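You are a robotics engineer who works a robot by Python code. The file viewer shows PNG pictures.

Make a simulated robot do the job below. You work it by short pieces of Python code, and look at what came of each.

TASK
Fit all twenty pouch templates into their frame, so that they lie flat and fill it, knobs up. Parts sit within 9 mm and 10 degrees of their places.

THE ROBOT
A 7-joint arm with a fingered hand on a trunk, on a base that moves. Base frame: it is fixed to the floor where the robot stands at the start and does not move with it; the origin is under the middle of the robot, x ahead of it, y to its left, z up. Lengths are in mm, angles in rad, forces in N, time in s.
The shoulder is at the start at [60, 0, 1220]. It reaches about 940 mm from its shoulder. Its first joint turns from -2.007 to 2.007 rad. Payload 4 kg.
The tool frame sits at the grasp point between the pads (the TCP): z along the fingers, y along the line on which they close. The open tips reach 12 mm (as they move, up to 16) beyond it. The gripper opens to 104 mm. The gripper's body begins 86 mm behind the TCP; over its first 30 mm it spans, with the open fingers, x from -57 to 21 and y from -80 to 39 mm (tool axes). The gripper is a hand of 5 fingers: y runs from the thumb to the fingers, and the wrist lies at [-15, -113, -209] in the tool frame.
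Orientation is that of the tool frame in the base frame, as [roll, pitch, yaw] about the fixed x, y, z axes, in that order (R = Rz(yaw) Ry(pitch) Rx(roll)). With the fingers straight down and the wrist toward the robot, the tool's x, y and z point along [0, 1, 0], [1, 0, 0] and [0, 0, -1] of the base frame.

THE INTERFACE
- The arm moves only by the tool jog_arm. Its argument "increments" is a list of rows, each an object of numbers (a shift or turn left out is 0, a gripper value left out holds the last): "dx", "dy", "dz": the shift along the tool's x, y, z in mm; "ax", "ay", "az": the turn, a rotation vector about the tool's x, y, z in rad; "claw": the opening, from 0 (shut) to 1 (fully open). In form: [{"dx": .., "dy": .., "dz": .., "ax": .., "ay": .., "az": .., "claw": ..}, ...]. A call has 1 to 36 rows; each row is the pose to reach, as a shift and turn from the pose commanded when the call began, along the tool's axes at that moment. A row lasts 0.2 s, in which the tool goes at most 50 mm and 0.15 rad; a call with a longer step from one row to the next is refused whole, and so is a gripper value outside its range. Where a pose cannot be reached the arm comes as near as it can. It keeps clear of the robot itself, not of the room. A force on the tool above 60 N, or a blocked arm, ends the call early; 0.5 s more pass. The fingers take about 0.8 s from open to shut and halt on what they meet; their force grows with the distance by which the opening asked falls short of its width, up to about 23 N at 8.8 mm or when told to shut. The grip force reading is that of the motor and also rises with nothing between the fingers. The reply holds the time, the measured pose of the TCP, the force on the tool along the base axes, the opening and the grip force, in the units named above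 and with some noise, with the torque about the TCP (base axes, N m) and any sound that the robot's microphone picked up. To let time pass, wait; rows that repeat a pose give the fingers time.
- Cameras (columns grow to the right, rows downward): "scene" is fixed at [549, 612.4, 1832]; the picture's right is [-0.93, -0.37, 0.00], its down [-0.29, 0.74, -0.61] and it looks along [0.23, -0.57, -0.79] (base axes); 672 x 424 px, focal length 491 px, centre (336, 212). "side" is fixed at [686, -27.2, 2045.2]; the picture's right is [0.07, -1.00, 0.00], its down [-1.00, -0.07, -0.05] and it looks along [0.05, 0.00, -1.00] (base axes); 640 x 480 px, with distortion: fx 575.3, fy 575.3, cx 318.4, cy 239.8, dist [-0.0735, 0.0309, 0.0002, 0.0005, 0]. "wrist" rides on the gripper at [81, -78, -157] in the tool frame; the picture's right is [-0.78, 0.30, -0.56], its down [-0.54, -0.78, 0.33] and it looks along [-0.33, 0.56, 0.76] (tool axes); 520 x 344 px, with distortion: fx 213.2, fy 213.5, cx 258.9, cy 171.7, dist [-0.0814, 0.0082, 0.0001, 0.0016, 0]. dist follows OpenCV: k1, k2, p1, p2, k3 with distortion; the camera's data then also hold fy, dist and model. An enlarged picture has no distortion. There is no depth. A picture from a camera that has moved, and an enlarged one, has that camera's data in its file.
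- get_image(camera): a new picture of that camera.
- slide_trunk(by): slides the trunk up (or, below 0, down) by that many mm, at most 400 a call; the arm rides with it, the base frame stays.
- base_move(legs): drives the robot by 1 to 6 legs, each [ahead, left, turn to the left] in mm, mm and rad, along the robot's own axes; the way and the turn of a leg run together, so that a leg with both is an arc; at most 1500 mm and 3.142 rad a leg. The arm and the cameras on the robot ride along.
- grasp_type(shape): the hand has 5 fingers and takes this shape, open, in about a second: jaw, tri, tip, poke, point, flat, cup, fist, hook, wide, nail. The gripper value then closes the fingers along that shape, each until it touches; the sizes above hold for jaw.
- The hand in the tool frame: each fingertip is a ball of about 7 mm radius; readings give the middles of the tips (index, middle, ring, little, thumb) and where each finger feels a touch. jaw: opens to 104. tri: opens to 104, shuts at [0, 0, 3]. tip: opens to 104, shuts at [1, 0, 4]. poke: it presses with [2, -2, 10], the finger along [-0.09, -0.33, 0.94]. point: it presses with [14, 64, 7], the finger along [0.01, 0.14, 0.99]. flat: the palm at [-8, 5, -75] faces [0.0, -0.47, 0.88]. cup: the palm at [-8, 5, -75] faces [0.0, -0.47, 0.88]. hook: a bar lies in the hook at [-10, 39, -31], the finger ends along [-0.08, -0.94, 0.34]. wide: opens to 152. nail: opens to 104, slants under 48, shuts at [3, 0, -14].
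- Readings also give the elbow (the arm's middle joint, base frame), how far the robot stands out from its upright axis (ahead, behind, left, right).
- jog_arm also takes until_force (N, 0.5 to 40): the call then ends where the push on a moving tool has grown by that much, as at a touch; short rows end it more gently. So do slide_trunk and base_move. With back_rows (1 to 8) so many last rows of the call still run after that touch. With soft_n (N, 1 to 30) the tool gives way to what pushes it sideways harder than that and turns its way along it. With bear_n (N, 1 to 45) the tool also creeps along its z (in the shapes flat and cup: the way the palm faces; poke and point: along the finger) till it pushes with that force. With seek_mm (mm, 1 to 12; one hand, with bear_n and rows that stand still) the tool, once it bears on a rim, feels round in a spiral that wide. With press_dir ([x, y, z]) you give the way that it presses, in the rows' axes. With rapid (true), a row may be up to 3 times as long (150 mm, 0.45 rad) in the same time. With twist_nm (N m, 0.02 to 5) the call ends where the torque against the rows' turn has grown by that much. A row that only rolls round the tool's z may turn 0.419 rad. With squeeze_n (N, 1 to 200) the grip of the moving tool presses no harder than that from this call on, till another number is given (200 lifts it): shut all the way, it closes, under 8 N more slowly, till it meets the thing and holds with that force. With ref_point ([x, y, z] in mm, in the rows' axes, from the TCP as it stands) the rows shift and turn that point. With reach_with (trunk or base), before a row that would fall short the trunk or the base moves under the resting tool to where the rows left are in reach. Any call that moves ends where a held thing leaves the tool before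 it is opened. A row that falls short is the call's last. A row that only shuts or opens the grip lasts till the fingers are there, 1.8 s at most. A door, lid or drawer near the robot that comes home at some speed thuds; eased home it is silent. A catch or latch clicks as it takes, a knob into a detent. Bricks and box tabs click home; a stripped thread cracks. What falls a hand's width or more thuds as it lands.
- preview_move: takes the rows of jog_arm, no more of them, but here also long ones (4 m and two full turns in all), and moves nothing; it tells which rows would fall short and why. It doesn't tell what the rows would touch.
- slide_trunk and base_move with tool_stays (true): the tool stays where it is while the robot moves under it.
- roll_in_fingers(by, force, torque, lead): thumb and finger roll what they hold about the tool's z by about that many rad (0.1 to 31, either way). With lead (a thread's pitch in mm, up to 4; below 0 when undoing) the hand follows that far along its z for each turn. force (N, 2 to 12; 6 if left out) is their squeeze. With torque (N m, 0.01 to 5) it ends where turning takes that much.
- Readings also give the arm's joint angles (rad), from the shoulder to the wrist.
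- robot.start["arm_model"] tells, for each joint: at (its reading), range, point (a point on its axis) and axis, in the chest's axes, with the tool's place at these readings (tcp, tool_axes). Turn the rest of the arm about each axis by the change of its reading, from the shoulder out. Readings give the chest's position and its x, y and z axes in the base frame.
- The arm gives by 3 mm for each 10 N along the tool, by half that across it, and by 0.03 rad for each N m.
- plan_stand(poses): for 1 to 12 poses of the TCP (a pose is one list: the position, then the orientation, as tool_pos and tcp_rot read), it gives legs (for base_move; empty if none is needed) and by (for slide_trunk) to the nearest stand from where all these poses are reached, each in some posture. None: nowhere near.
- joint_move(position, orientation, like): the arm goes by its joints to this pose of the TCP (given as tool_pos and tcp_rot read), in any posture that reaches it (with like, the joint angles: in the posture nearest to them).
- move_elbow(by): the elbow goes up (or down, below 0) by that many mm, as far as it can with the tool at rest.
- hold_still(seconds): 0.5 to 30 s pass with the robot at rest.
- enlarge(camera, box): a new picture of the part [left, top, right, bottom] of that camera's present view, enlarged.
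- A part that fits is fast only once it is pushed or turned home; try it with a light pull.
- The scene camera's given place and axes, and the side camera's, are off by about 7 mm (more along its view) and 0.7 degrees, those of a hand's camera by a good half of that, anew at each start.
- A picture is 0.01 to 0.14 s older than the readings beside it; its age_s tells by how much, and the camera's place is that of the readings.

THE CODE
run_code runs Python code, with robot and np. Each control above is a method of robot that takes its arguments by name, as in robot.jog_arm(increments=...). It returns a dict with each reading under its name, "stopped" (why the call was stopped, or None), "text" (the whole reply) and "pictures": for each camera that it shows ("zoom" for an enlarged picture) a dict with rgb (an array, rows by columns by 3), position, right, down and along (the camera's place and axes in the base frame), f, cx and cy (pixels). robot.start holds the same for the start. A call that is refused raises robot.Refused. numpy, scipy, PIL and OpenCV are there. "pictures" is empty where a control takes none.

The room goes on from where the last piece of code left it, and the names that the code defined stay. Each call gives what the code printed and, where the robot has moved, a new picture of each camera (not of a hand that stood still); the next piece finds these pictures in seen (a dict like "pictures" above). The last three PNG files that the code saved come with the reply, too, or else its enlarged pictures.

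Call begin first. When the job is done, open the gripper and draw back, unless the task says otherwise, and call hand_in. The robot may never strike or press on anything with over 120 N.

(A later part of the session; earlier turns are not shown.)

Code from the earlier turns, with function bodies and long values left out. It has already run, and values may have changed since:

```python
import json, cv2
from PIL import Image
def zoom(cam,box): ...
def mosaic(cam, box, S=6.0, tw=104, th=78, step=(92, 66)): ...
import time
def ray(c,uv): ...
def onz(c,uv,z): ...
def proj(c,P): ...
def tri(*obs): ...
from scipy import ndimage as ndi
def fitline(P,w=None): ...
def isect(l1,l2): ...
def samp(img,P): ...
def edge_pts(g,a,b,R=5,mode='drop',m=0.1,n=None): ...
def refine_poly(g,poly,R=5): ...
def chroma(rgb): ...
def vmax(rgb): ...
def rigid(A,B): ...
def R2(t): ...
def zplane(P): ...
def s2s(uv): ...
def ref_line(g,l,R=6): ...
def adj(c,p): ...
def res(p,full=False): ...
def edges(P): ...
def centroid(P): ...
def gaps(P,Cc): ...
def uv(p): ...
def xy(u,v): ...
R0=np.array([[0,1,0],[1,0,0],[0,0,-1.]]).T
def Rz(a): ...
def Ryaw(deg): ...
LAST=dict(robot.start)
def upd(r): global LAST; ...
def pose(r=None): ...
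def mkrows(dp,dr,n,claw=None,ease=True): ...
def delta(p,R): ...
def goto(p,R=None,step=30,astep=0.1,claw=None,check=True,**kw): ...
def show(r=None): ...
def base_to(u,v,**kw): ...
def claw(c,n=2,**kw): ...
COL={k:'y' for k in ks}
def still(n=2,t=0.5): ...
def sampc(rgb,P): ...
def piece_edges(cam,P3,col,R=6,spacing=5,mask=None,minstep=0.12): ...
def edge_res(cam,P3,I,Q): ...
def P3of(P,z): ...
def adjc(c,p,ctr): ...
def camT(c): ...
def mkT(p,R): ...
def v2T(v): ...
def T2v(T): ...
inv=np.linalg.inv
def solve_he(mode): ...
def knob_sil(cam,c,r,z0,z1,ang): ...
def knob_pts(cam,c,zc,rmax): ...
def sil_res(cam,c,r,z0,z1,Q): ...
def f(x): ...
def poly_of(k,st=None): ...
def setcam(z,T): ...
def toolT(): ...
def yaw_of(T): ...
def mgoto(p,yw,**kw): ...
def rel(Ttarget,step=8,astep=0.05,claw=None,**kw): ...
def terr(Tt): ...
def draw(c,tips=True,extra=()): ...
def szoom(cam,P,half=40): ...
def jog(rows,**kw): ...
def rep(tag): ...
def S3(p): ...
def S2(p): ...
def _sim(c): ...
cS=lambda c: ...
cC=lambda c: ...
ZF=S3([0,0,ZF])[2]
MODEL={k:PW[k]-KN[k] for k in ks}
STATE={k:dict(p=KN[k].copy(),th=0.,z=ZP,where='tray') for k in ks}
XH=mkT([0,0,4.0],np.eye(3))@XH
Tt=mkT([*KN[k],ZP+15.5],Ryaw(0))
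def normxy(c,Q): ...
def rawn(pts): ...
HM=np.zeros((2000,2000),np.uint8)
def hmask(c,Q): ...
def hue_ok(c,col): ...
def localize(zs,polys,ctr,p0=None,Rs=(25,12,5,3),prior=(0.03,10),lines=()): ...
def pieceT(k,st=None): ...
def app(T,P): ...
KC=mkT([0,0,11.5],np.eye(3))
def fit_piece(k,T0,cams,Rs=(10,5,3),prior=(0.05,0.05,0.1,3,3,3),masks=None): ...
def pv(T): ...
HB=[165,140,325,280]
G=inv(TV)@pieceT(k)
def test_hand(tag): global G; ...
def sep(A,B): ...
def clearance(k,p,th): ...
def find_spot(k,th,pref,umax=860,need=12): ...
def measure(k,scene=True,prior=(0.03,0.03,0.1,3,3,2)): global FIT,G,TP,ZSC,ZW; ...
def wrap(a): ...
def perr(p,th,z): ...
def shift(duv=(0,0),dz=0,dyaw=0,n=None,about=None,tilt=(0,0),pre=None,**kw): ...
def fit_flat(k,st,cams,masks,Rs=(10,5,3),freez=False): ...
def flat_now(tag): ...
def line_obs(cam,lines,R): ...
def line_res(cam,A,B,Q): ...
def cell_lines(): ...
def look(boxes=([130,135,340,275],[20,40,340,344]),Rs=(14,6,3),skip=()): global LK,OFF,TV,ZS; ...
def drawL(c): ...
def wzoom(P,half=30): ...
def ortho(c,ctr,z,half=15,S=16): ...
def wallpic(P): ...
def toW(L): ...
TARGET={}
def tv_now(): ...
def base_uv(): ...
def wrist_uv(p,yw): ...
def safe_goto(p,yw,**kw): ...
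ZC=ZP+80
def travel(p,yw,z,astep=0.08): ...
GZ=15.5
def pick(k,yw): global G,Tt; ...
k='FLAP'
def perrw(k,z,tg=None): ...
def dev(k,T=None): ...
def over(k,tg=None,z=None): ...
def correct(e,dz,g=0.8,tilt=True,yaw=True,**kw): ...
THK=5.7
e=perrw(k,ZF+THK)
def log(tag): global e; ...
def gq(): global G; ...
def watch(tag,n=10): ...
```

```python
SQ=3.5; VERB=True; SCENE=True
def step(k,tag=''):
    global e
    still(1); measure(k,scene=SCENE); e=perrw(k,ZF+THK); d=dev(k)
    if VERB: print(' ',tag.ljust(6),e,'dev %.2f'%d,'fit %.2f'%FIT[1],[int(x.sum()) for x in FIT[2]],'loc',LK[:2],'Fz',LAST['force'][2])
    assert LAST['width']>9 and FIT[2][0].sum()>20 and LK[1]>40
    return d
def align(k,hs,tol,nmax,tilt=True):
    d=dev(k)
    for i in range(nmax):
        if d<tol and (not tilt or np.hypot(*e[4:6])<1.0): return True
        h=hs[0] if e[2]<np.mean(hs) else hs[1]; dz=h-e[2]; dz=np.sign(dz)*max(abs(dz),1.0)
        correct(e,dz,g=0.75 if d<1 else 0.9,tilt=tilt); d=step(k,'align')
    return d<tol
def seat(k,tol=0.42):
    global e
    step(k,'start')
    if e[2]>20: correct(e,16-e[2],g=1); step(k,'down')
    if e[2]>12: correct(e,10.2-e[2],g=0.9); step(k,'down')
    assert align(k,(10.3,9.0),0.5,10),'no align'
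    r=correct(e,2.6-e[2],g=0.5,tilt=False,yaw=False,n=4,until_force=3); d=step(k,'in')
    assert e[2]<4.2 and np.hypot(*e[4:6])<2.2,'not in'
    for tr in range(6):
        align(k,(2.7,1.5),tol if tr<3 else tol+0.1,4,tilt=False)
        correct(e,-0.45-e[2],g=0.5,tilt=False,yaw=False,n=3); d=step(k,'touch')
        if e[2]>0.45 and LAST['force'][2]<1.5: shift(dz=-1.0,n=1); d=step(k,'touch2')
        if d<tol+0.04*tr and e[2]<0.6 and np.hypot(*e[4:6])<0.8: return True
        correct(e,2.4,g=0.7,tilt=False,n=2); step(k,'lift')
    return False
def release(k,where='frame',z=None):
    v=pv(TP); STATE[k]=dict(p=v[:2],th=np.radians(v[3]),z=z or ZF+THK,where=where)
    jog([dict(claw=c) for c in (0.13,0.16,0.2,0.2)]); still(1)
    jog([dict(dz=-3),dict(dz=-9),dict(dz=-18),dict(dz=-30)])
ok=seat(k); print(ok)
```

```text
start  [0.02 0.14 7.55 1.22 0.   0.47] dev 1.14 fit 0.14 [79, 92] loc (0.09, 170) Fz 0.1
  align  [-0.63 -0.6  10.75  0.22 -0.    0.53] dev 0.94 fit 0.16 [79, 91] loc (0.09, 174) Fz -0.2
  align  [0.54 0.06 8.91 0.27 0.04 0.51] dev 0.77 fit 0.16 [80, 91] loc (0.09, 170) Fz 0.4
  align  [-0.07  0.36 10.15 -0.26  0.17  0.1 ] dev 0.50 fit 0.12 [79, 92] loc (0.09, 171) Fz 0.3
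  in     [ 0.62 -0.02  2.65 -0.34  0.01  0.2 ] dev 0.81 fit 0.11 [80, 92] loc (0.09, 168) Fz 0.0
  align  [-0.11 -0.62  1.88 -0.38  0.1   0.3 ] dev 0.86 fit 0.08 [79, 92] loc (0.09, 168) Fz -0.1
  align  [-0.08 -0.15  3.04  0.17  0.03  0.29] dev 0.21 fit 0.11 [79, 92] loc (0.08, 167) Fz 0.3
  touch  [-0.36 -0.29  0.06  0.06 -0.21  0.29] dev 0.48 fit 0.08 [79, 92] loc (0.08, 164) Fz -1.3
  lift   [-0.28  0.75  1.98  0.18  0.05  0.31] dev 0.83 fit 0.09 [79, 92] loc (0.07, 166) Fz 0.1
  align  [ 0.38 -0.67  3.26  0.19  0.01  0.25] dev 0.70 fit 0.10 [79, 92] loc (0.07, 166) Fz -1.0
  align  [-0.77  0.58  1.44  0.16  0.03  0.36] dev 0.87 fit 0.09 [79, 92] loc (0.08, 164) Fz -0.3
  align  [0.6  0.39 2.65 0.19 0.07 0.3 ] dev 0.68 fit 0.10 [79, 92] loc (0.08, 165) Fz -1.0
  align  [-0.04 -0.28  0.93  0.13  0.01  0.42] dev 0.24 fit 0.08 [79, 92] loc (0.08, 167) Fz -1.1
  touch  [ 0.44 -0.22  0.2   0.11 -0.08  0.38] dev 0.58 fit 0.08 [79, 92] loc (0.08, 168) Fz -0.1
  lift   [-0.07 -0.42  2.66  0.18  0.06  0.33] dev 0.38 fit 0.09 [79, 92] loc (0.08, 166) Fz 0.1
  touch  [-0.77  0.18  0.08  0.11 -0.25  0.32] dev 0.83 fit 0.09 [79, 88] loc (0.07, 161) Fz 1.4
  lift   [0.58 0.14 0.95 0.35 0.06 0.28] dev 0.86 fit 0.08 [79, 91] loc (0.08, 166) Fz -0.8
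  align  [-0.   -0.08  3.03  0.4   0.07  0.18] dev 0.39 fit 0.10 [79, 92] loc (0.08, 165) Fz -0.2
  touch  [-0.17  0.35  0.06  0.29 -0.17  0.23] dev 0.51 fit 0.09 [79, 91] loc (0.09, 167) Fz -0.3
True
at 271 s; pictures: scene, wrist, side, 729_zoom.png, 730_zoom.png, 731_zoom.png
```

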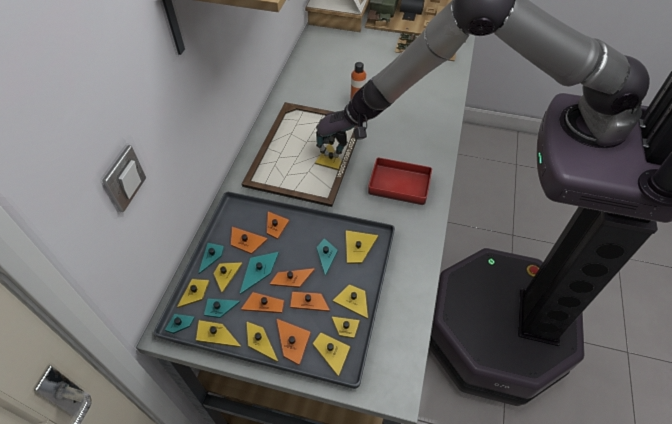

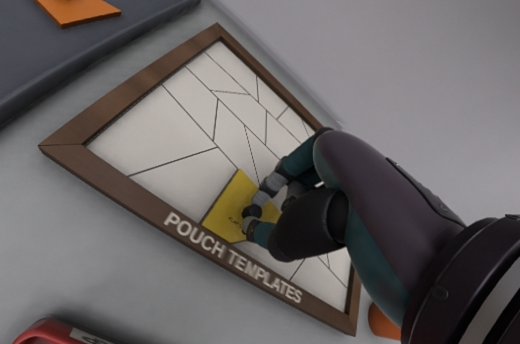

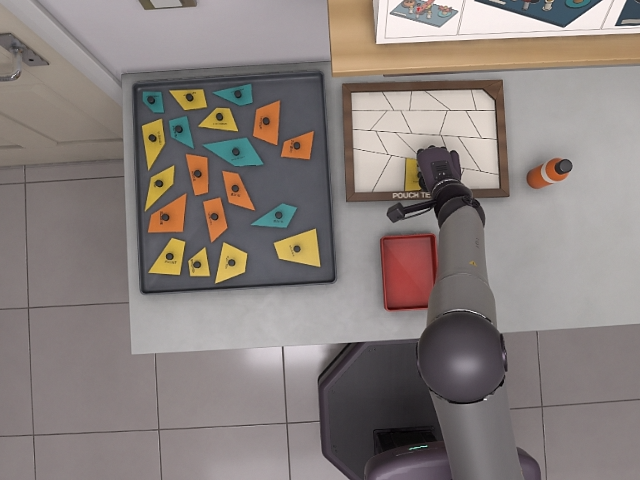

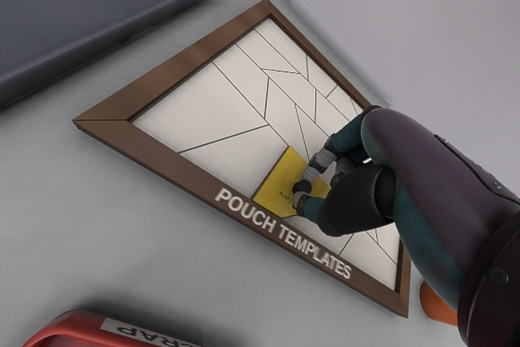

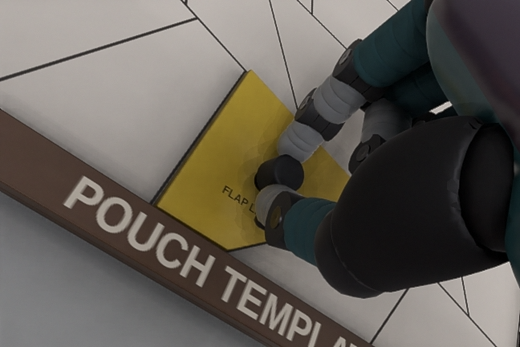

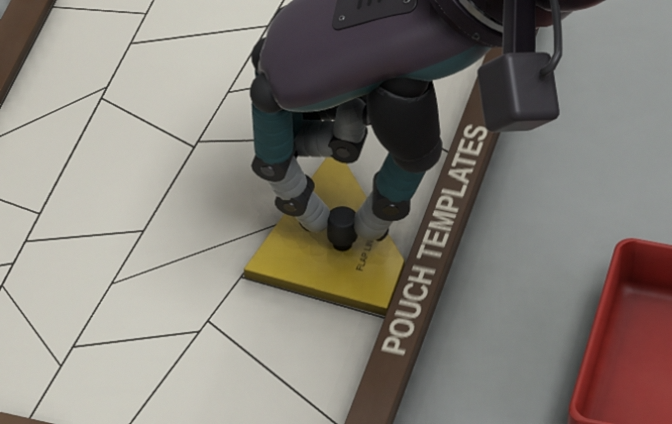

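```python
release(k)
def back_off():
    T=tv_now(); safe_goto([*T[:2,3],ZC],yaw_of(T))
def check(k,cams=('scene',),upd_=True):
    st=STATE[k]; cs_=[szoom(c,[*st['p'],st['z']],40) for c in cams]
    s1,o=fit_flat(k,st,cs_,[None]*len(cs_),Rs=(6,3))
    tg=TARGET[k]; print('check',k,cams,uv(s1['p']-tg['p']),np.degrees(wrap(s1['th']-tg['th'])).round(2),'dev',dev(k,pieceT(k,s1)).round(2),'fit',o[1].round(2),o[2])
    if upd_: STATE[k]=s1
    return cs_
back_off(); safe_goto([*xy(780,-160),ZC],0); still(1)
c1=check(k,('scene',),False); c2=check(k,('side',),False); 
s1,o=fit_flat(k,STATE[k],c1+c2,[None,None],freez=True); print(pv(o[0])-[0,0,ZF,0,0,0],o[1:4]); check(k,('scene','side'))
Image.fromarray(c1[0]['rgb']).save('a.png');Image.fromarray(c2[0]['rgb']).save('b.png')
```

```text
check FLAP ('scene',) [-0.18  0.28] 0.38 dev 0.5 fit 0.06 [array([33, 21,  0, 22])]
check FLAP ('side',) [-0.34  0.03] 0.21 dev 0.46 fit 0.18 [array([63, 57, 21, 49])]
[ 900.79 -224.76    5.48   -7.75   -0.26    0.47] (np.float64(0.1759587080056093), [array([33, 21,  0, 22]), array([63, 56, 21, 48])], array([0.14, 0.13, 0.03, 0.03, 0.04, 0.1 ]))
check FLAP ('scene', 'side') [-0.33  0.05] 0.26 dev 0.48 fit 0.22 [array([33, 21,  0, 22]), array([63, 57, 21, 49])]
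at 278 s; pictures: scene, wrist, side, a.png, b.png
```

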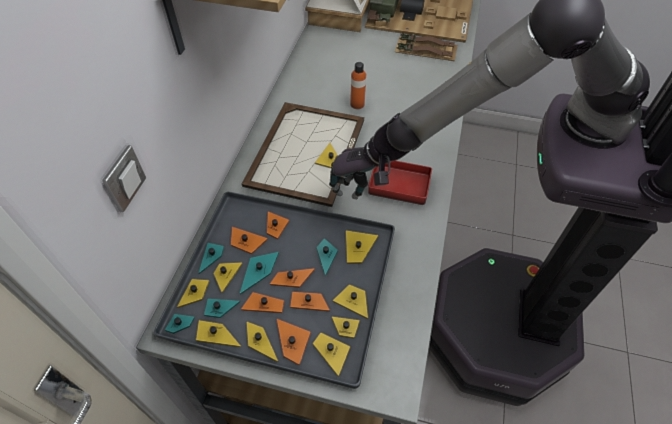

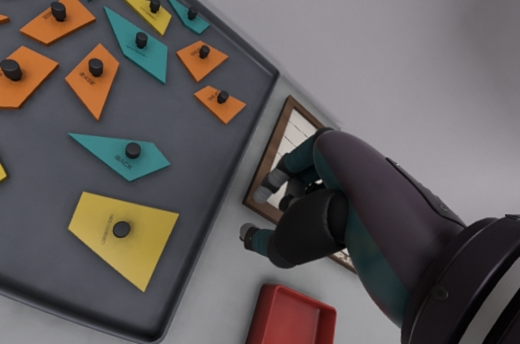

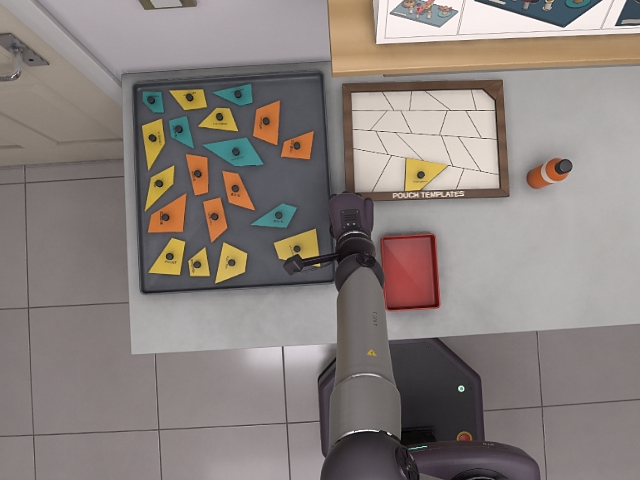

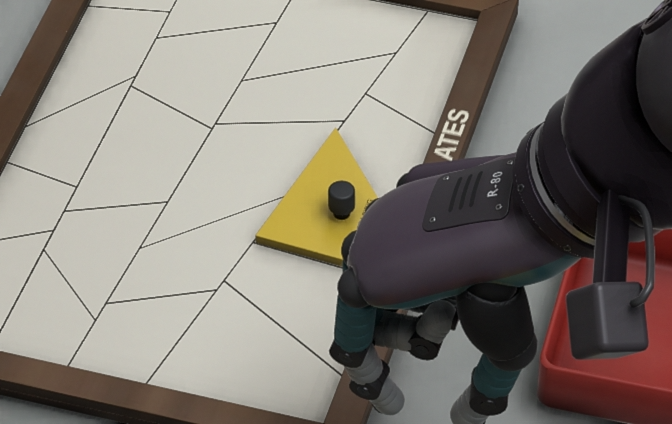

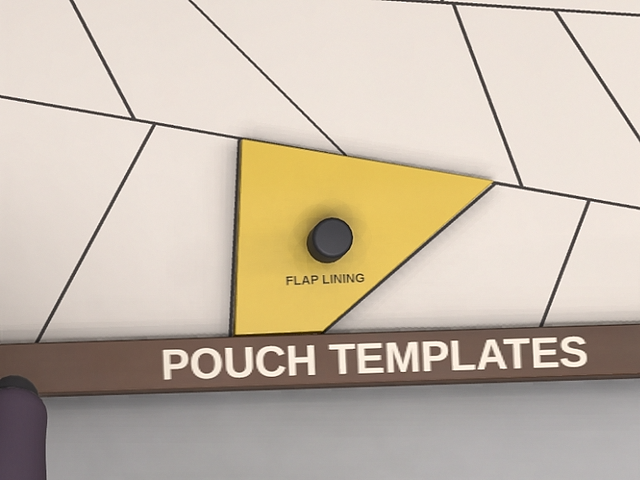

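```python
THK=5.65; STATE['FLAP']['z']=ZF+THK
KP_=[9.]
def kgain(reset=False):
    if reset or np.hypot(*e[:2])>1.3: KP_[0]=max(KP_[0],1.0)
    P=KP_[0]+0.012; K=P/(P+0.12); KP_[0]=(1-K)*P; return K
def corr(dz,tilt=True,yaw=True,n=None,**kw):
    g=kgain(); t=-e[4:6]*0.8 if (tilt and np.hypot(*e[4:6])>0.9) else np.zeros(2)
    dy=-e[3]*(0.9 if abs(e[3])>0.8 else 0.6) if (yaw and abs(e[3])>0.22) else 0.
    if abs(dy)>1 or np.hypot(*t)>0: KP_[0]+=0.1
    return shift(-e[:2]*g,dz=dz,dyaw=dy,tilt=t,about=TP[:3,3],n=n,**kw)
def align(k,hs,tol,nmax,tilt=True):
    d=dev(k)
    for i in range(nmax):
        if d<tol+0.015*i and (not tilt or np.hypot(*e[4:6])<1.2): return True
        h=hs[0] if e[2]<np.mean(hs) else hs[1]; dz=h-e[2]; dz=np.sign(dz)*max(abs(dz),1.1)
        corr(dz,tilt=tilt); d=step(k,'align')
    return d<tol+0.015*nmax
TR=[0.]
def trunk(by,**kw):
    TR[0]+=by; return upd(robot.slide_trunk(by=float(by),**kw))
def seat(k,tol=0.36):
    global e
    step(k,'start'); KP_[0]=9
    if e[2]>20: corr(16-e[2]); step(k,'down'); KP_[0]=1
    if e[2]>12: corr(10.0-e[2]); step(k,'down')
    assert align(k,(10.0,8.8),0.45,12),'no align'
    trunk(2.2-e[2],until_force=3); d=step(k,'in')
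    assert e[2]<4.2 and np.hypot(*e[4:6])<2.2,'not in'
    for tr in range(5):
        align(k,(2.7,1.5),tol,6,tilt=False)
        trunk(-0.4-e[2]); d=step(k,'touch')
        if e[2]>0.4 and LAST['force'][2]<1.5: trunk(-1.0); d=step(k,'touch2')
        if d<tol+0.08+0.04*tr and e[2]<0.6 and np.hypot(*e[4:6])<0.9: return True
        corr(2.4,tilt=False,n=2); step(k,'lift')
    return False
def release(k,where='frame',z=None):
    v=pv(TP); STATE[k]=dict(p=v[:2],th=np.radians(v[3]),z=z or ZF+THK,where=where)
    jog([dict(claw=c) for c in (0.14,0.17,0.2,0.2)]); still(1)
    jog([dict(dz=-3),dict(dz=-9),dict(dz=-18),dict(dz=-30)])
    dz=1220-LAST['chest position'][2]
    if dz>3: trunk(dz)
def pick(k,yw):
    global G,Tt
    st=STATE[k]; z0=st['z']; op=0.25 if st['where']=='tray' else 0.2
    if abs(LAST['width']-104*op)>3: claw(op)
    travel(st['p'],yw,z0+55); look(Rs=(20,8,3)); assert LK[1]>60 and LK[0]<0.4,LK
    s1,o=fit_flat(k,st,[setcam(zoom('wrist',[150,150,320,290]),TV@XH)],[hmask]); print('seen',k,uv(s1['p']-st['p']),np.degrees(wrap(s1['th']-st['th'])).round(2),LK)
    assert np.linalg.norm(s1['p']-st['p'])<2
    pk=st['p']-Ryaw(yw)[:2,0]*0.2
    Tt=mkT([*pk,z0+33],Ryaw(yw)); rel(Tt); still(1); look(Rs=(8,3))
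    e=terr(Tt); assert np.abs(e[:3]).max()<3,e
    r=shift(-e[:2]*0.7,dz=-(e[2]+33-GZ),n=4,until_force=6); assert not r['stopped']; still(1); look(Rs=(8,3)); Tt[2,3]=z0+GZ; e=terr(Tt)
    for i in range(4):
        et=Ryaw(yw)[:2,:2].T@xy(*e[:2])
        if abs(et[0])<0.55 and abs(et[1])<1.0 and abs(e[2])<1.0: break
        shift(-e[:2]*0.6,dz=-e[2]*0.7); still(1); look(Rs=(8,3)); e=terr(Tt)
    G=inv(TV)@pieceT(k)
    r=jog([dict(claw=0.17),dict(claw=0.0),dict(claw=0.0)],squeeze_n=SQ)
    for i in range(4):
        if r['finger_force']>SQ*0.7 and r['width']<15: break
        r=jog([dict(claw=0.0)]*3)
    print('grip',e,r['width'],r['finger_force'])
    assert 10<r['width']<15.5 and r['finger_force']>SQ*0.6
    st['where']='hand'
    jog([dict(dz=-3),dict(dz=-9),dict(dz=-18),dict(dz=-30)]); still(1)
    zw=setcam(zoom('wrist',HB),tv_now()@XH); o=fit_piece(k,tv_now()@G,[zw],prior=(0.03,0.03,0.1,3,3,1)); G=inv(tv_now())@o[0]
    g=pv(mkT([0,0,0],R0)@G); print('in hand',g,o[1].round(2),o[2],LAST['width'])
    assert o[2][0].sum()>25 and abs(g[2]+GZ)<3.5 and np.abs(g[4:]).max()<6
def need(k): return np.degrees(wrap(TARGET[k]['th']-STATE[k]['th']))
k='BACK'; pick(k,-7); print(over(k)); ok=seat(k); print(ok)
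```

```text
seen BACK [0.01 0.25] 0.04 (0.17, 376, array([-1.2, -0.2,  2.2]), array([0.03, 0.05, 0.1 ]))
grip [-0.21  0.28 -0.11  0.04  0.02 -0.07] 11.3 3.8
in hand [ -0.42   0.14 -15.41   2.44  -0.7    0.29] 0.12 [array([ 0,  0, 30, 45])] 6.5
-2.6165149128021596
  start  [-0.29  2.41 35.31 -3.17  7.76 -1.75] dev 3.90 fit 0.31 [94, 38] loc (0.07, 235) Fz -0.5
Traceback (most recent call last):
  File "code36", line 71, in <module>
    k='BACK'; pick(k,-7); print(over(k)); ok=seat(k); print(ok)
                                             ~~~~^^^
  File "code36", line 24, in seat
    step(k,'start'); KP_[0]=9
    ~~~~^^^^^^^^^^^
  File "code34", line 7, in step
    assert LAST['width']>9 and FIT[2][0].sum()>20 and LK[1]>40
           ^^^^^^^^^^^^^^^^^^^^^^^^^^^^^^^^^^^^^^^^^^^^^^^^^^^
AssertionError
at 304 s; pictures: scene, wrist, side, 794_zoom.png, 795_zoom.png, 796_zoom.png
```

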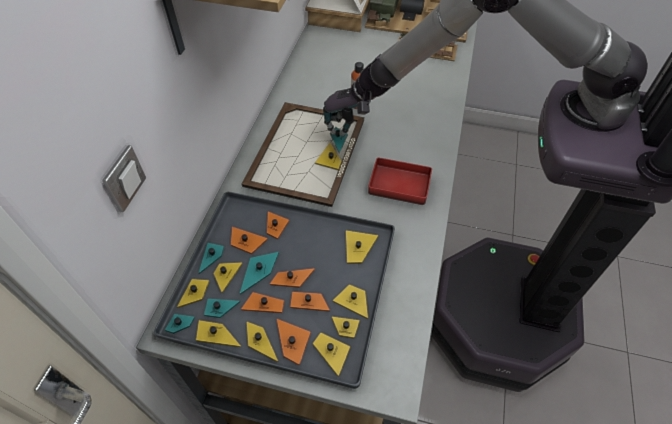

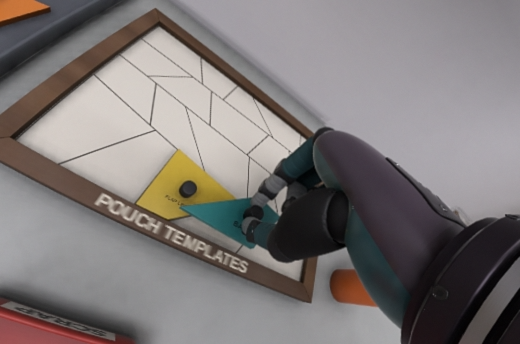

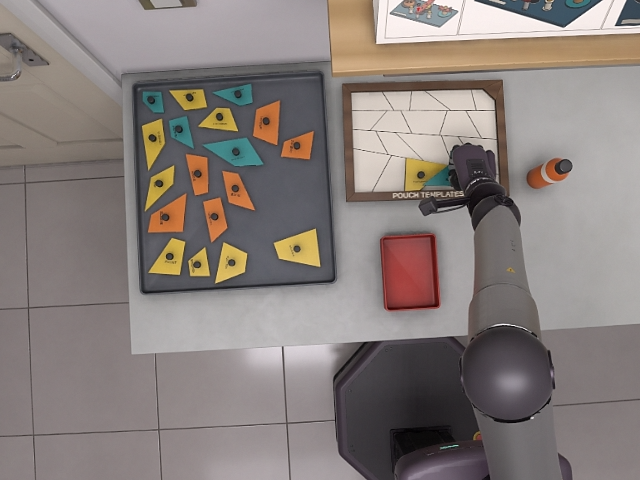

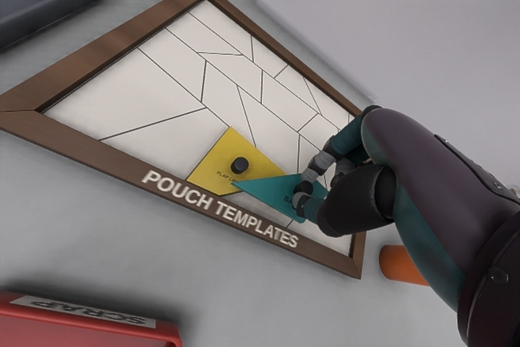

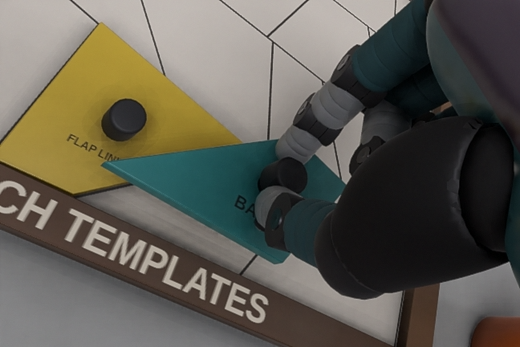

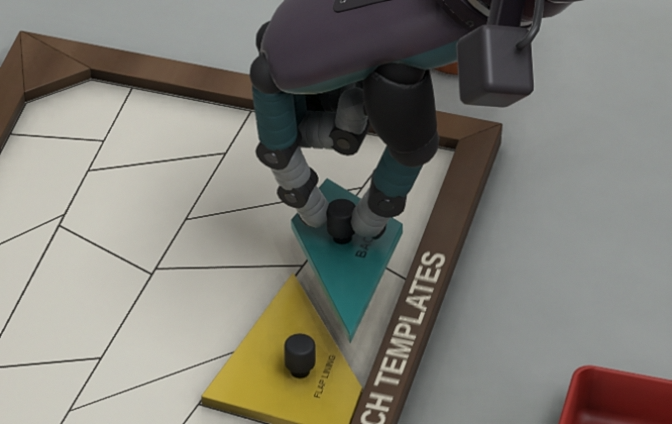

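```python
show(); print(LAST['text'][:600])
def dbg(k,FIT,S=2):
    ims=[]
    for c,I,Q in FIT[4]:
        im=cv2.resize(np.clip(c['rgb']*1.5,0,255).astype(np.uint8),None,fx=S,fy=S,interpolation=cv2.INTER_CUBIC)
        q=proj(c,app(FIT[0],P3of(MODEL[k],0)))
        for p in q: cv2.drawMarker(im,tuple(np.int32((p+.5)*S)),(0,0,255),cv2.MARKER_CROSS,12)
        for p in Q: cv2.circle(im,tuple(np.int32((p+.5)*S)),1,(255,0,0),-1)
        ims.append(im)
    return ims
a,b=dbg(k,FIT); Image.fromarray(a).save('a.png'); Image.fromarray(b).save('b.png')
```

```text
t 303.5 pos [ 904.9 -280.7  921.6] uv [ 863.27 -390.39] rot [-3.141, -0.008, 1.656] F [0.7, 0.1, -0.5] w 8.8 ff 3.0 q [-0.318, 0.986, -0.424, 1.651, -1.1, -0.248, 1.391] elb [591.2, -241.5, 1413.8] base [267.0, -370.0, 0.118]
time: 303.5
tool_pos: [904.9, -280.7, 921.6]
tcp_rot: [-3.141, -0.008, 1.656]
force: [0.7, 0.1, -0.5]
mean force: [-0.01, 0.53, -0.01]
moment: [0.0, -0.03, 0.04]
width: 8.8
finger_force: 3.0
shape: tip
fingertips: [[1.0, 10.3, 4.0], [-8.8, -3.3, -54.1], [-25.1, -6.2, -60.5], [-36.1, -7.0, -66.5], [-0.5, -13.5, 3.6]]
touch: [[-0.6, 5.9, 3.6], -, -, -, [-0.7, -6.4, 2.8]]
joint angles: [-0.318, 0.986, -0.424, 1.651, -1.1, -0.248, 1.391]
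elbow: [591.2, -241.5, 1413.8]
trunk travel left (down, up): [-800.0, 190.0]
robot x, y, heading: [267.0, -370.0, 0.118]
stands out: [685.0, 276.0, 276.0, 276.0]
at 304 s; pictures: a.png, b.png
```

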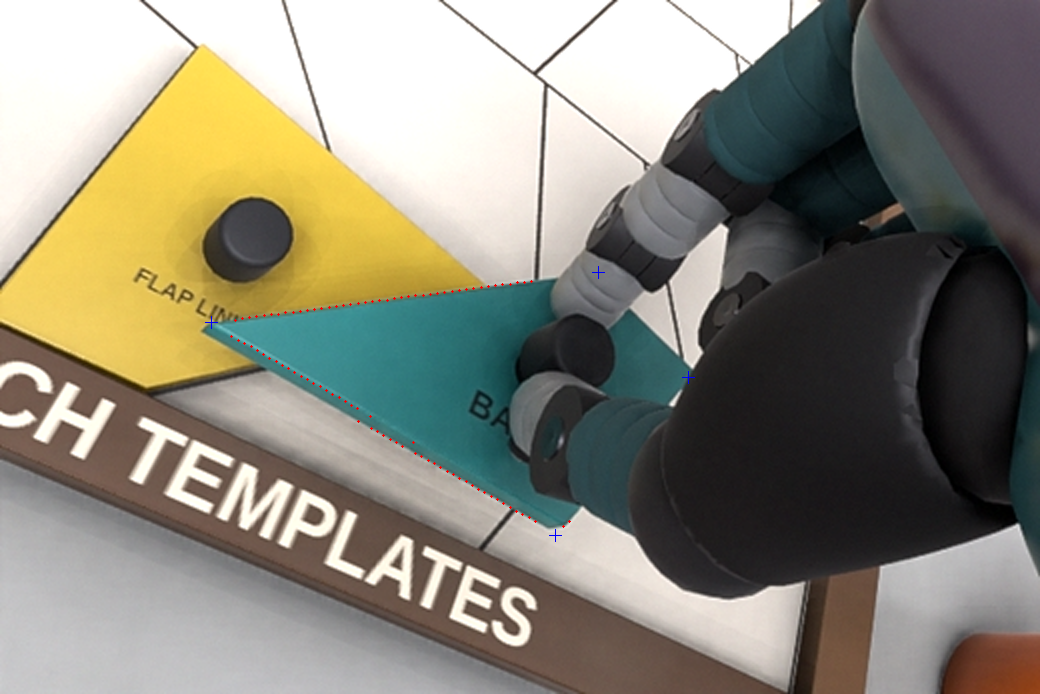

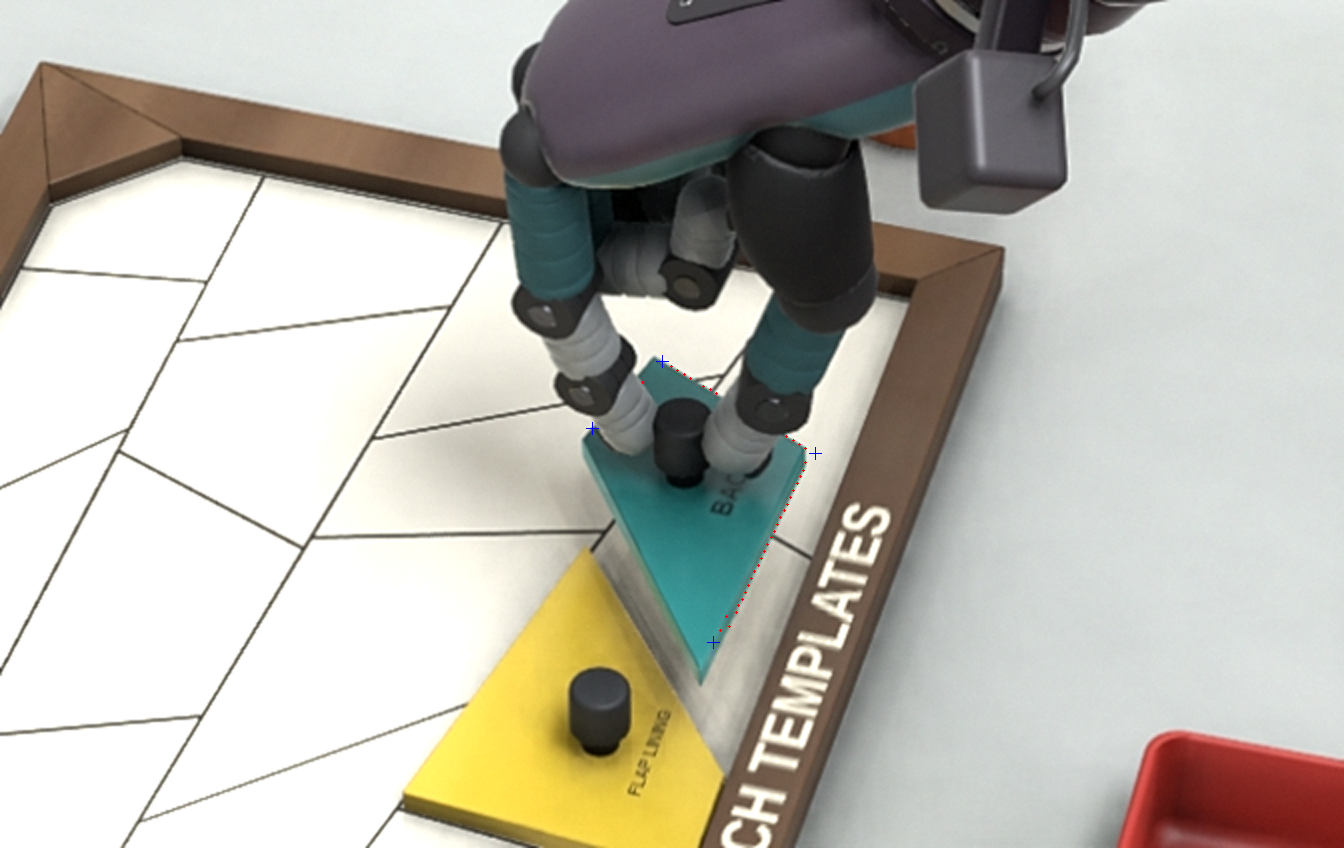

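```python
win=normxy(ZW,np.array([(311,156),(322,146),(341,137),(349,150),(345,180),(329,196),(306,194),(310,176)],float))
cv2.fillPoly(HM,[np.int32(win*600+1000)],0)
def cands(cam,k,T,R,bottom,mask):
    """candidate edge offsets for top (and bottom) edges; returns list of (line id, base px, normal, offsets)"""
    if 'fl' not in cam: cam['fl']=[cam['rgb'][...,i].astype(np.float32) for i in range(3)]
    H,W=cam['rgb'].shape[:2]; M=MODEL[k]; n=len(M); col=COL[k]
    top=app(T,P3of(M,0)); bot=app(T,P3of(M,-THK)); qt,qb=proj(cam,top),proj(cam,bot); N=edges(qt); out=[]
    rr=np.arange(-R-4,R+4.01,0.25)
    for i in range(n):
        j=(i+1)%n; wside=((qb[i]-qt[i])@N[i]+(qb[j]-qt[j])@N[i])/2
        kinds=[]
        if wside<0.3: kinds=[(i,qt,'SD')]
        elif wside<2.2: kinds=[(i+n,qb,'S')] if bottom else [(i,qt,'SD')]
        else: kinds=[(i,qt,'D')]+([(i+n,qb,'S')] if bottom else [])
        for lid,q,kind in kinds:
            L=np.linalg.norm(q[j]-q[i]); ss=np.linspace(0.05,0.95,max(4,int(L/4))); B=q[i]+ss[:,None]*(q[j]-q[i]); P=B[:,None]+rr[None,:,None]*N[i]
            ok=(P[...,0]>1).all(1)&(P[...,0]<W-2).all(1)&(P[...,1]>1).all(1)&(P[...,1]<H-2).all(1)
            if mask is not None: ok&=mask(cam,B)
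            if not ok.any(): continue
            P=P[ok];B=B[ok]
            t=(q[j]-q[i])/L
            Cc=sum(np.stack([samp(f,P+s*t) for f in cam['fl']],-1) for s in(-1.2,0,1.2))/3
            good=hue_ok(Cc,col); g=ndi.gaussian_filter1d(Cc,2.6,axis=1,order=1,mode='nearest')*4
            D=np.linalg.norm(g,axis=2); br=np.linalg.norm(Cc,axis=2)
            for a in range(len(B)):
                d=D[a]; pk=np.where((d[1:-1]>=d[:-2])&(d[1:-1]>d[2:]))[0]+1
                for m in pk:
                    if m<16 or m>len(rr)-17 or not good[a,m-10:m-5].all(): continue
                    ci=Cc[a,m-10:m-5].mean(0); co=Cc[a,m+5:m+10].mean(0); ni=np.linalg.norm(ci); rel_=d[m]/ni
                    isS=(not good[a,m+5:m+10].any()) and rel_>0.07
                    isD=(g[a,m]@ci)/ni<-0.035*ni and np.linalg.norm(Cc[a,m+2:m+8],axis=1).min()<0.93*ni
                    if ('S' in kind and isS) or ('D' in kind and isD and (kind=='D' or rel_>0.07)):
                        off=0.5*(d[m-1]-d[m+1])/min(d[m-1]-2*d[m]+d[m+1],-1e-9)
                        out.append((lid,len(out) and 0,*(B[a]+(rr[m]+0.25*off)*N[i]),lid*1000+a))
    o=np.array(out).reshape(-1,5); return o[:,0].astype(int),o[:,2:4],o[:,4].astype(int)
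def res2(cam,k,T,I,Q):
    M=MODEL[k]; q=proj(cam,app(T,np.vstack([P3of(M,0),P3of(M,-THK)]))); n=len(M); N=np.vstack([edges(q[:n]),edges(q[n:])]); return ((Q-q[I])*N[I]).sum(1)
def track(k,T0,cams,masks,bottom,sig=(0.02,0.02,0.04,0.7,0.7,0.4),R=9):
    sig=np.array(sig,float); Tf=lambda x: T0@KC@v2T(x)@inv(KC)
    def prep(T,R):
        obs=[(c,*cands(c,k,T,R,bottom,m)) for c,m in zip(cams,masks)]; obs=[o for o in obs if len(o[1])]
        sid=np.concatenate([o[3]+100000*i for i,o in enumerate(obs)]); return obs,sid
    def lin(obs,x):
        f=lambda x:np.concatenate([res2(c,k,Tf(x),I,Q) for c,I,Q,S in obs]); r=f(x); st=np.array([1e-3]*3+[.05]*3)
        return r,np.stack([(f(x+np.eye(6)[i]*st[i])-r)/st[i] for i in range(6)],1)
    def solve(r0,J,sid,x0,x,sigs):
        u_,iv=np.unique(sid,return_inverse=True); ln=sid//1000; ul,il,cn=np.unique(ln,return_inverse=True,return_counts=True)
        for s in sigs:
            r=r0+J@(x-x0); w=np.exp(-r*r/(2*s*s)); mx=np.zeros(len(u_)); np.maximum.at(mx,iv,w); w=w*(w>=mx[iv])
            nl=np.bincount(il,w); W=w*np.minimum(1,6/np.maximum(nl,1e-6))[il]/max(0.35,s*0.5)**2
            A=J.T@(W[:,None]*J)+np.diag(1/sig**2); x=np.linalg.solve(A,-J.T@(W*(r0-J@x0)))
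        r=r0+J@(x-x0); w=np.exp(-r*r/(2*0.6**2)); mx=np.zeros(len(u_)); np.maximum.at(mx,iv,w)
        return x,mx.sum()-1.5*((x/sig)**2).sum(),inv(A),r,w*(w>=mx[iv])
    obs,sid=prep(T0,R); x0=np.zeros(6); r0,J=lin(obs,x0); rng=np.random.default_rng(0); best=None
    for i in range(60):
        xs=x0 if i<2 else rng.normal(size=6)*sig*1.2
        o=solve(r0,J,sid,x0,xs,([1,1,.8,.7,.7] if i==0 else [3,2.5,2,1.5,1.2,1,.8,.7,.7] if i%2 else [1.5,1.5,1.2,1,.8,.7,.7]))
        if best is None or o[1]>best[1]: best=o
    x=best[0]; obs,sid=prep(Tf(x),3); r0,J=lin(obs,x); x,sc,cov,r,w=solve(r0,J,sid,x,x,[1,.8,.7,.7,.7])
    inl=w>0.2; i0=0; oo=[]; cnt=[]
    for c,I,Q,S in obs:
        m=inl[i0:i0+len(I)]; i0+=len(I); oo.append((c,I[m],Q[m])); cnt.append(np.bincount(I[m],minlength=2*len(MODEL[k])))
    return Tf(x),np.sqrt((r[inl]**2).mean()),cnt,np.sqrt(np.diag(cov))*([57.3]*3+[1]*3),oo
G0=mkT([0,0,0],R0.T)@mkT([-0.4,0.1,-15.4],Rz(np.radians(2.44)))
t0=time.time()
for cams_,ms in (([ZW,ZSC],[hmask,None]),([ZW],[hmask])):
    F_=track(k,TV@G0,cams_,ms,True,sig=(0.035,0.035,0.06,1,1,0.6),R=12); print(pv(mkT([0,0,0],R0)@inv(TV)@F_[0]),F_[1:4],time.time()-t0)
    if len(cams_)==2: FIT=F_
a,b=dbg(k,FIT); Image.fromarray(a).save('a.png'); Image.fromarray(b).save('b.png')
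```

```text
[ -0.75  -0.17 -15.5   -0.76   0.     1.36] (np.float64(0.3518536310537267), [array([10,  0, 30, 43,  0,  0, 49,  0]), array([ 4, 11,  8, 19,  0,  0, 30,  1])], array([0.14, 0.27, 0.06, 0.08, 0.11, 0.12])) 0.3328220844268799
[ -0.85  -0.11 -15.5   -0.89  -0.07   1.42] (np.float64(0.20949433985860902), [array([10,  1, 30, 43,  0,  0, 48,  0])], array([0.69, 0.44, 0.22, 0.17, 0.14, 0.36])) 0.4582822322845459
at 304 s; pictures: a.png, b.png
```

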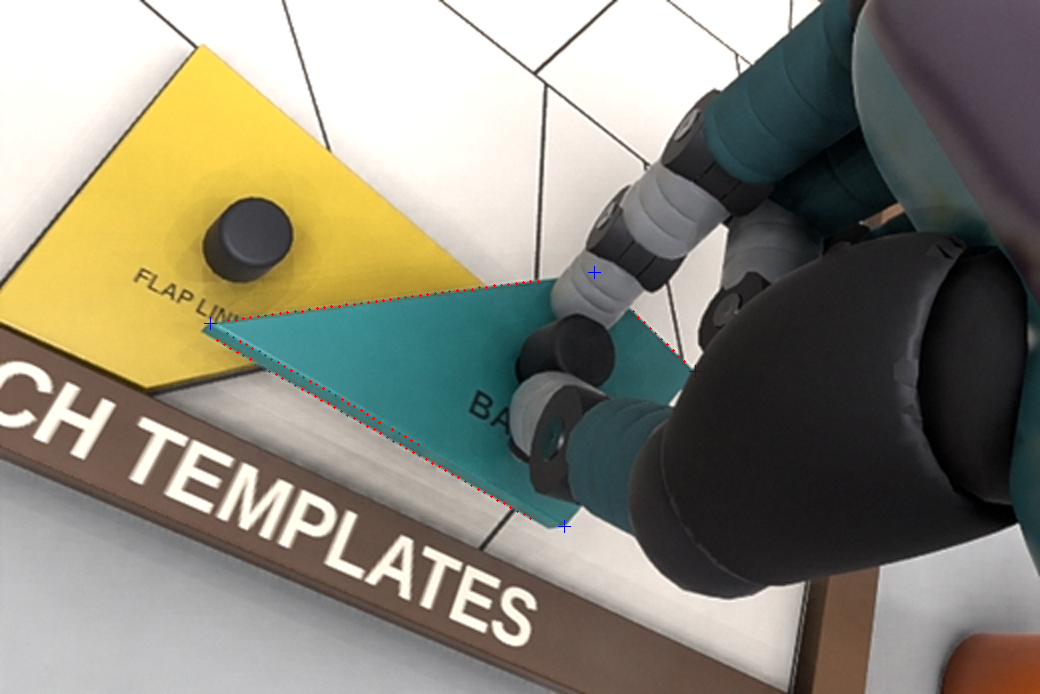

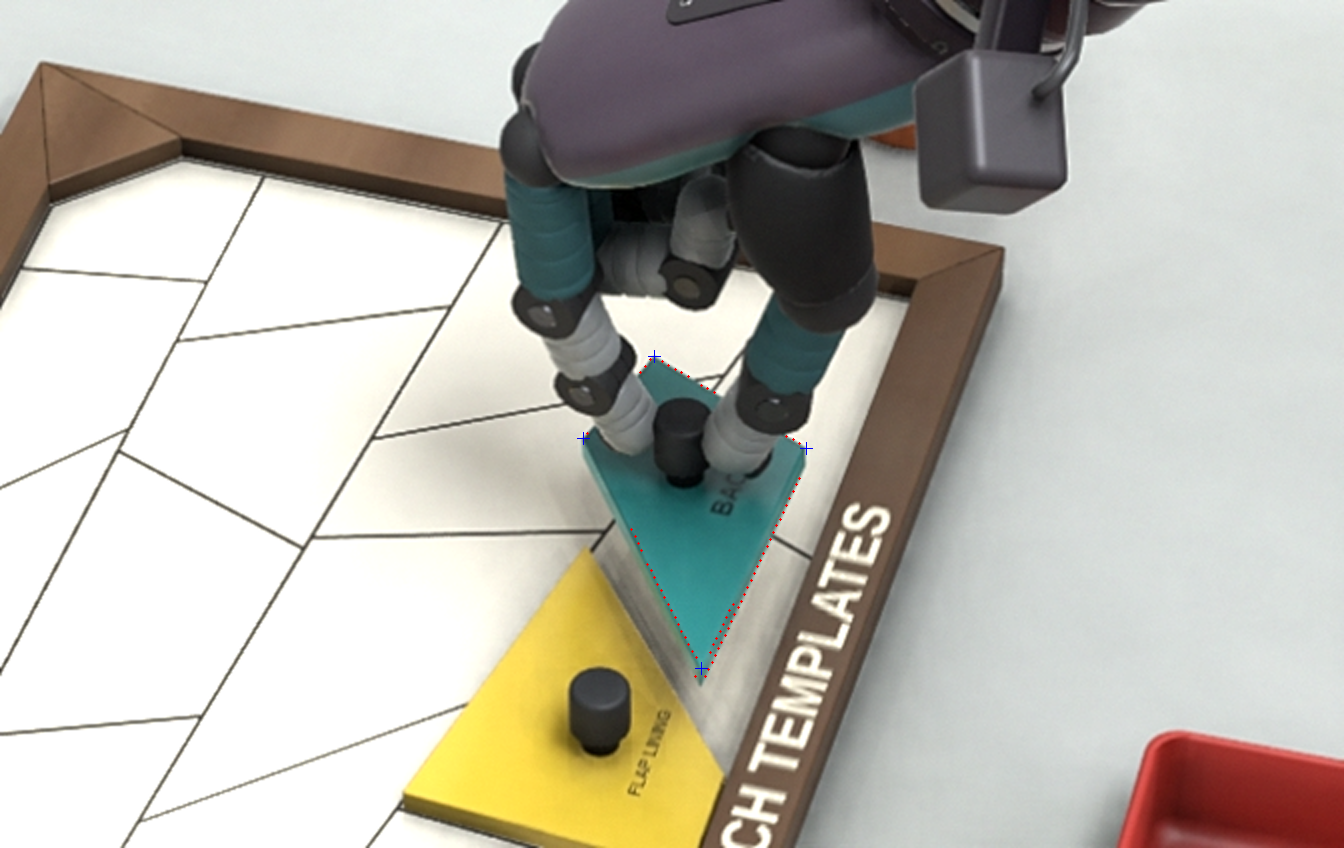

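```python
G=inv(TV)@FIT[0]
def measure(k,scene=True,wide=False,floor=None):
    global G,TP,ZW,ZSC,FIT
    look(); ZW=setcam(zoom('wrist',HB),TV@XH); cams=[ZW]; ms=[hmask]
    if scene: ZSC=szoom('scene',TV[:3,3],35); cams.append(ZSC); ms.append(None)
    T0=TV@G; h=T0[2,3]-(floor or ZF+THK)
    FIT=track(k,T0,cams,ms,h>6.8,sig=(0.035,0.035,0.06,1,1,0.6) if wide else (0.02,0.02,0.035,0.7,0.7,0.5),R=12 if wide else 9)
    TP=FIT[0]; G=inv(TV)@TP; return TP
def held(): return LAST['finger_force']>1.5 and LAST['width']>4 and 'touch' in LAST
def step(k,tag=''):
    global e
    still(1); measure(k,scene=SCENE,wide=tag=='start'); e=perrw(k,ZF+THK); d=dev(k)
    if VERB: print(' ',tag.ljust(6),e,'dev %.2f'%d,'fit %.2f'%FIT[1],[int(x.sum()) for x in FIT[2]],'loc',LK[:2],'Fz',LAST['force'][2])
    assert held() and FIT[2][0].sum()>20 and LK[1]>40
    return d
def pick(k,yw):
    global G,Tt
    st=STATE[k]; z0=st['z']; op=0.25 if st['where']=='tray' else 0.2
    if abs(LAST['width']-104*op)>3: claw(op)
    travel(st['p'],yw,z0+55); look(Rs=(20,8,3)); assert LK[1]>60 and LK[0]<0.4,LK
    s1,o=fit_flat(k,st,[setcam(zoom('wrist',[150,150,320,290]),TV@XH)],[hmask]); print('seen',k,uv(s1['p']-st['p']),np.degrees(wrap(s1['th']-st['th'])).round(2),LK)
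    assert np.linalg.norm(s1['p']-st['p'])<2
    pk=st['p']-Ryaw(yw)[:2,0]*0.2
    Tt=mkT([*pk,z0+33],Ryaw(yw)); rel(Tt); still(1); look(Rs=(8,3))
    e=terr(Tt); assert np.abs(e[:3]).max()<3,e
    r=shift(-e[:2]*0.7,dz=-(e[2]+33-GZ),n=4,until_force=6); assert not r['stopped']; still(1); look(Rs=(8,3)); Tt[2,3]=z0+GZ; e=terr(Tt)
    for i in range(4):
        et=Ryaw(yw)[:2,:2].T@xy(*e[:2])
        if abs(et[0])<0.55 and abs(et[1])<1.0 and abs(e[2])<1.0: break
        shift(-e[:2]*0.6,dz=-e[2]*0.7); still(1); look(Rs=(8,3)); e=terr(Tt)
    G=inv(TV)@pieceT(k)
    r=jog([dict(claw=0.17),dict(claw=0.0),dict(claw=0.0)],squeeze_n=SQ)
    for i in range(4):
        if r['finger_force']>SQ*0.7 and r['width']<15: break
        r=jog([dict(claw=0.0)]*3)
    print('grip',e,r['width'],r['finger_force'])
    assert held()
    st['where']='hand'
    jog([dict(dz=-3),dict(dz=-9),dict(dz=-18),dict(dz=-30)]); still(1); regauge(k)
def regauge(k):
    global G
    zw=setcam(zoom('wrist',HB),tv_now()@XH); o=track(k,tv_now()@G,[zw],[hmask],True,sig=(0.02,0.02,0.06,1,1,0.4),R=12); G=inv(tv_now())@o[0]
    g=pv(mkT([0,0,0],R0)@G); print('in hand',g,o[1].round(2),o[2],LAST['width'])
    assert held() and o[2][0].sum()>25 and abs(g[2]+GZ)<3.5 and np.abs(g[4:]).max()<6
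ok=seat(k); print(ok)
a,b=dbg(k,FIT); Image.fromarray(a).save('a.png'); Image.fromarray(b).save('b.png')
```

```text
start  [ 2.29  0.65 30.98 -3.15  0.34  1.23] dev 5.42 fit 0.36 [133, 72] loc (0.08, 240) Fz -0.7
  down   [ 0.49 -0.49 15.78 -0.59  0.02  0.03] dev 0.70 fit 0.29 [144, 89] loc (0.09, 218) Fz -0.7
  down   [-0.43 -0.15  9.57 -0.06 -0.16  0.15] dev 0.44 fit 0.35 [153, 95] loc (0.1, 228) Fz -0.5
  in     [-0.99 -0.59  2.19 -0.07 -0.22  0.31] dev 1.00 fit 0.30 [103, 75] loc (0.11, 222) Fz -0.1
  align  [ 0.05  0.41  1.39 -0.1  -0.37  0.45] dev 0.39 fit 0.38 [102, 76] loc (0.1, 221) Fz 0.1
  align  [ 0.46 -0.09  2.56 -0.03 -0.37  0.34] dev 0.47 fit 0.39 [97, 75] loc (0.12, 222) Fz -0.9
  align  [-0.17 -0.93  0.55 -0.08 -0.25  0.41] dev 0.97 fit 0.28 [102, 75] loc (0.1, 221) Fz -0.4
  align  [-0.26  0.13  3.23 -0.11 -0.31  0.43] dev 0.29 fit 0.40 [102, 72] loc (0.11, 224) Fz -0.4
  touch  [ 0.46 -0.11 -0.68  0.36  0.47 -0.47] dev 0.67 fit 0.31 [101, 76] loc (0.08, 220) Fz 0.3
  lift   [-0.59  0.33  2.16  0.11 -0.14  0.11] dev 0.70 fit 0.36 [102, 74] loc (0.12, 220) Fz -0.3
  align  [-0.05 -0.67  0.77  0.13 -0.25  0.22] dev 0.66 fit 0.26 [100, 75] loc (0.11, 222) Fz 0.1
  align  [-0.14  0.45  2.45  0.07 -0.23  0.14] dev 0.23 fit 0.40 [104, 76] loc (0.12, 222) Fz -0.6
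  touch  [-0.21  0.13 -0.45 -0.01 -0.15  0.12] dev 0.21 fit 0.30 [98, 77] loc (0.09, 218) Fz -0.4
True
at 318 s; pictures: scene, wrist, side, a.png, b.png
```

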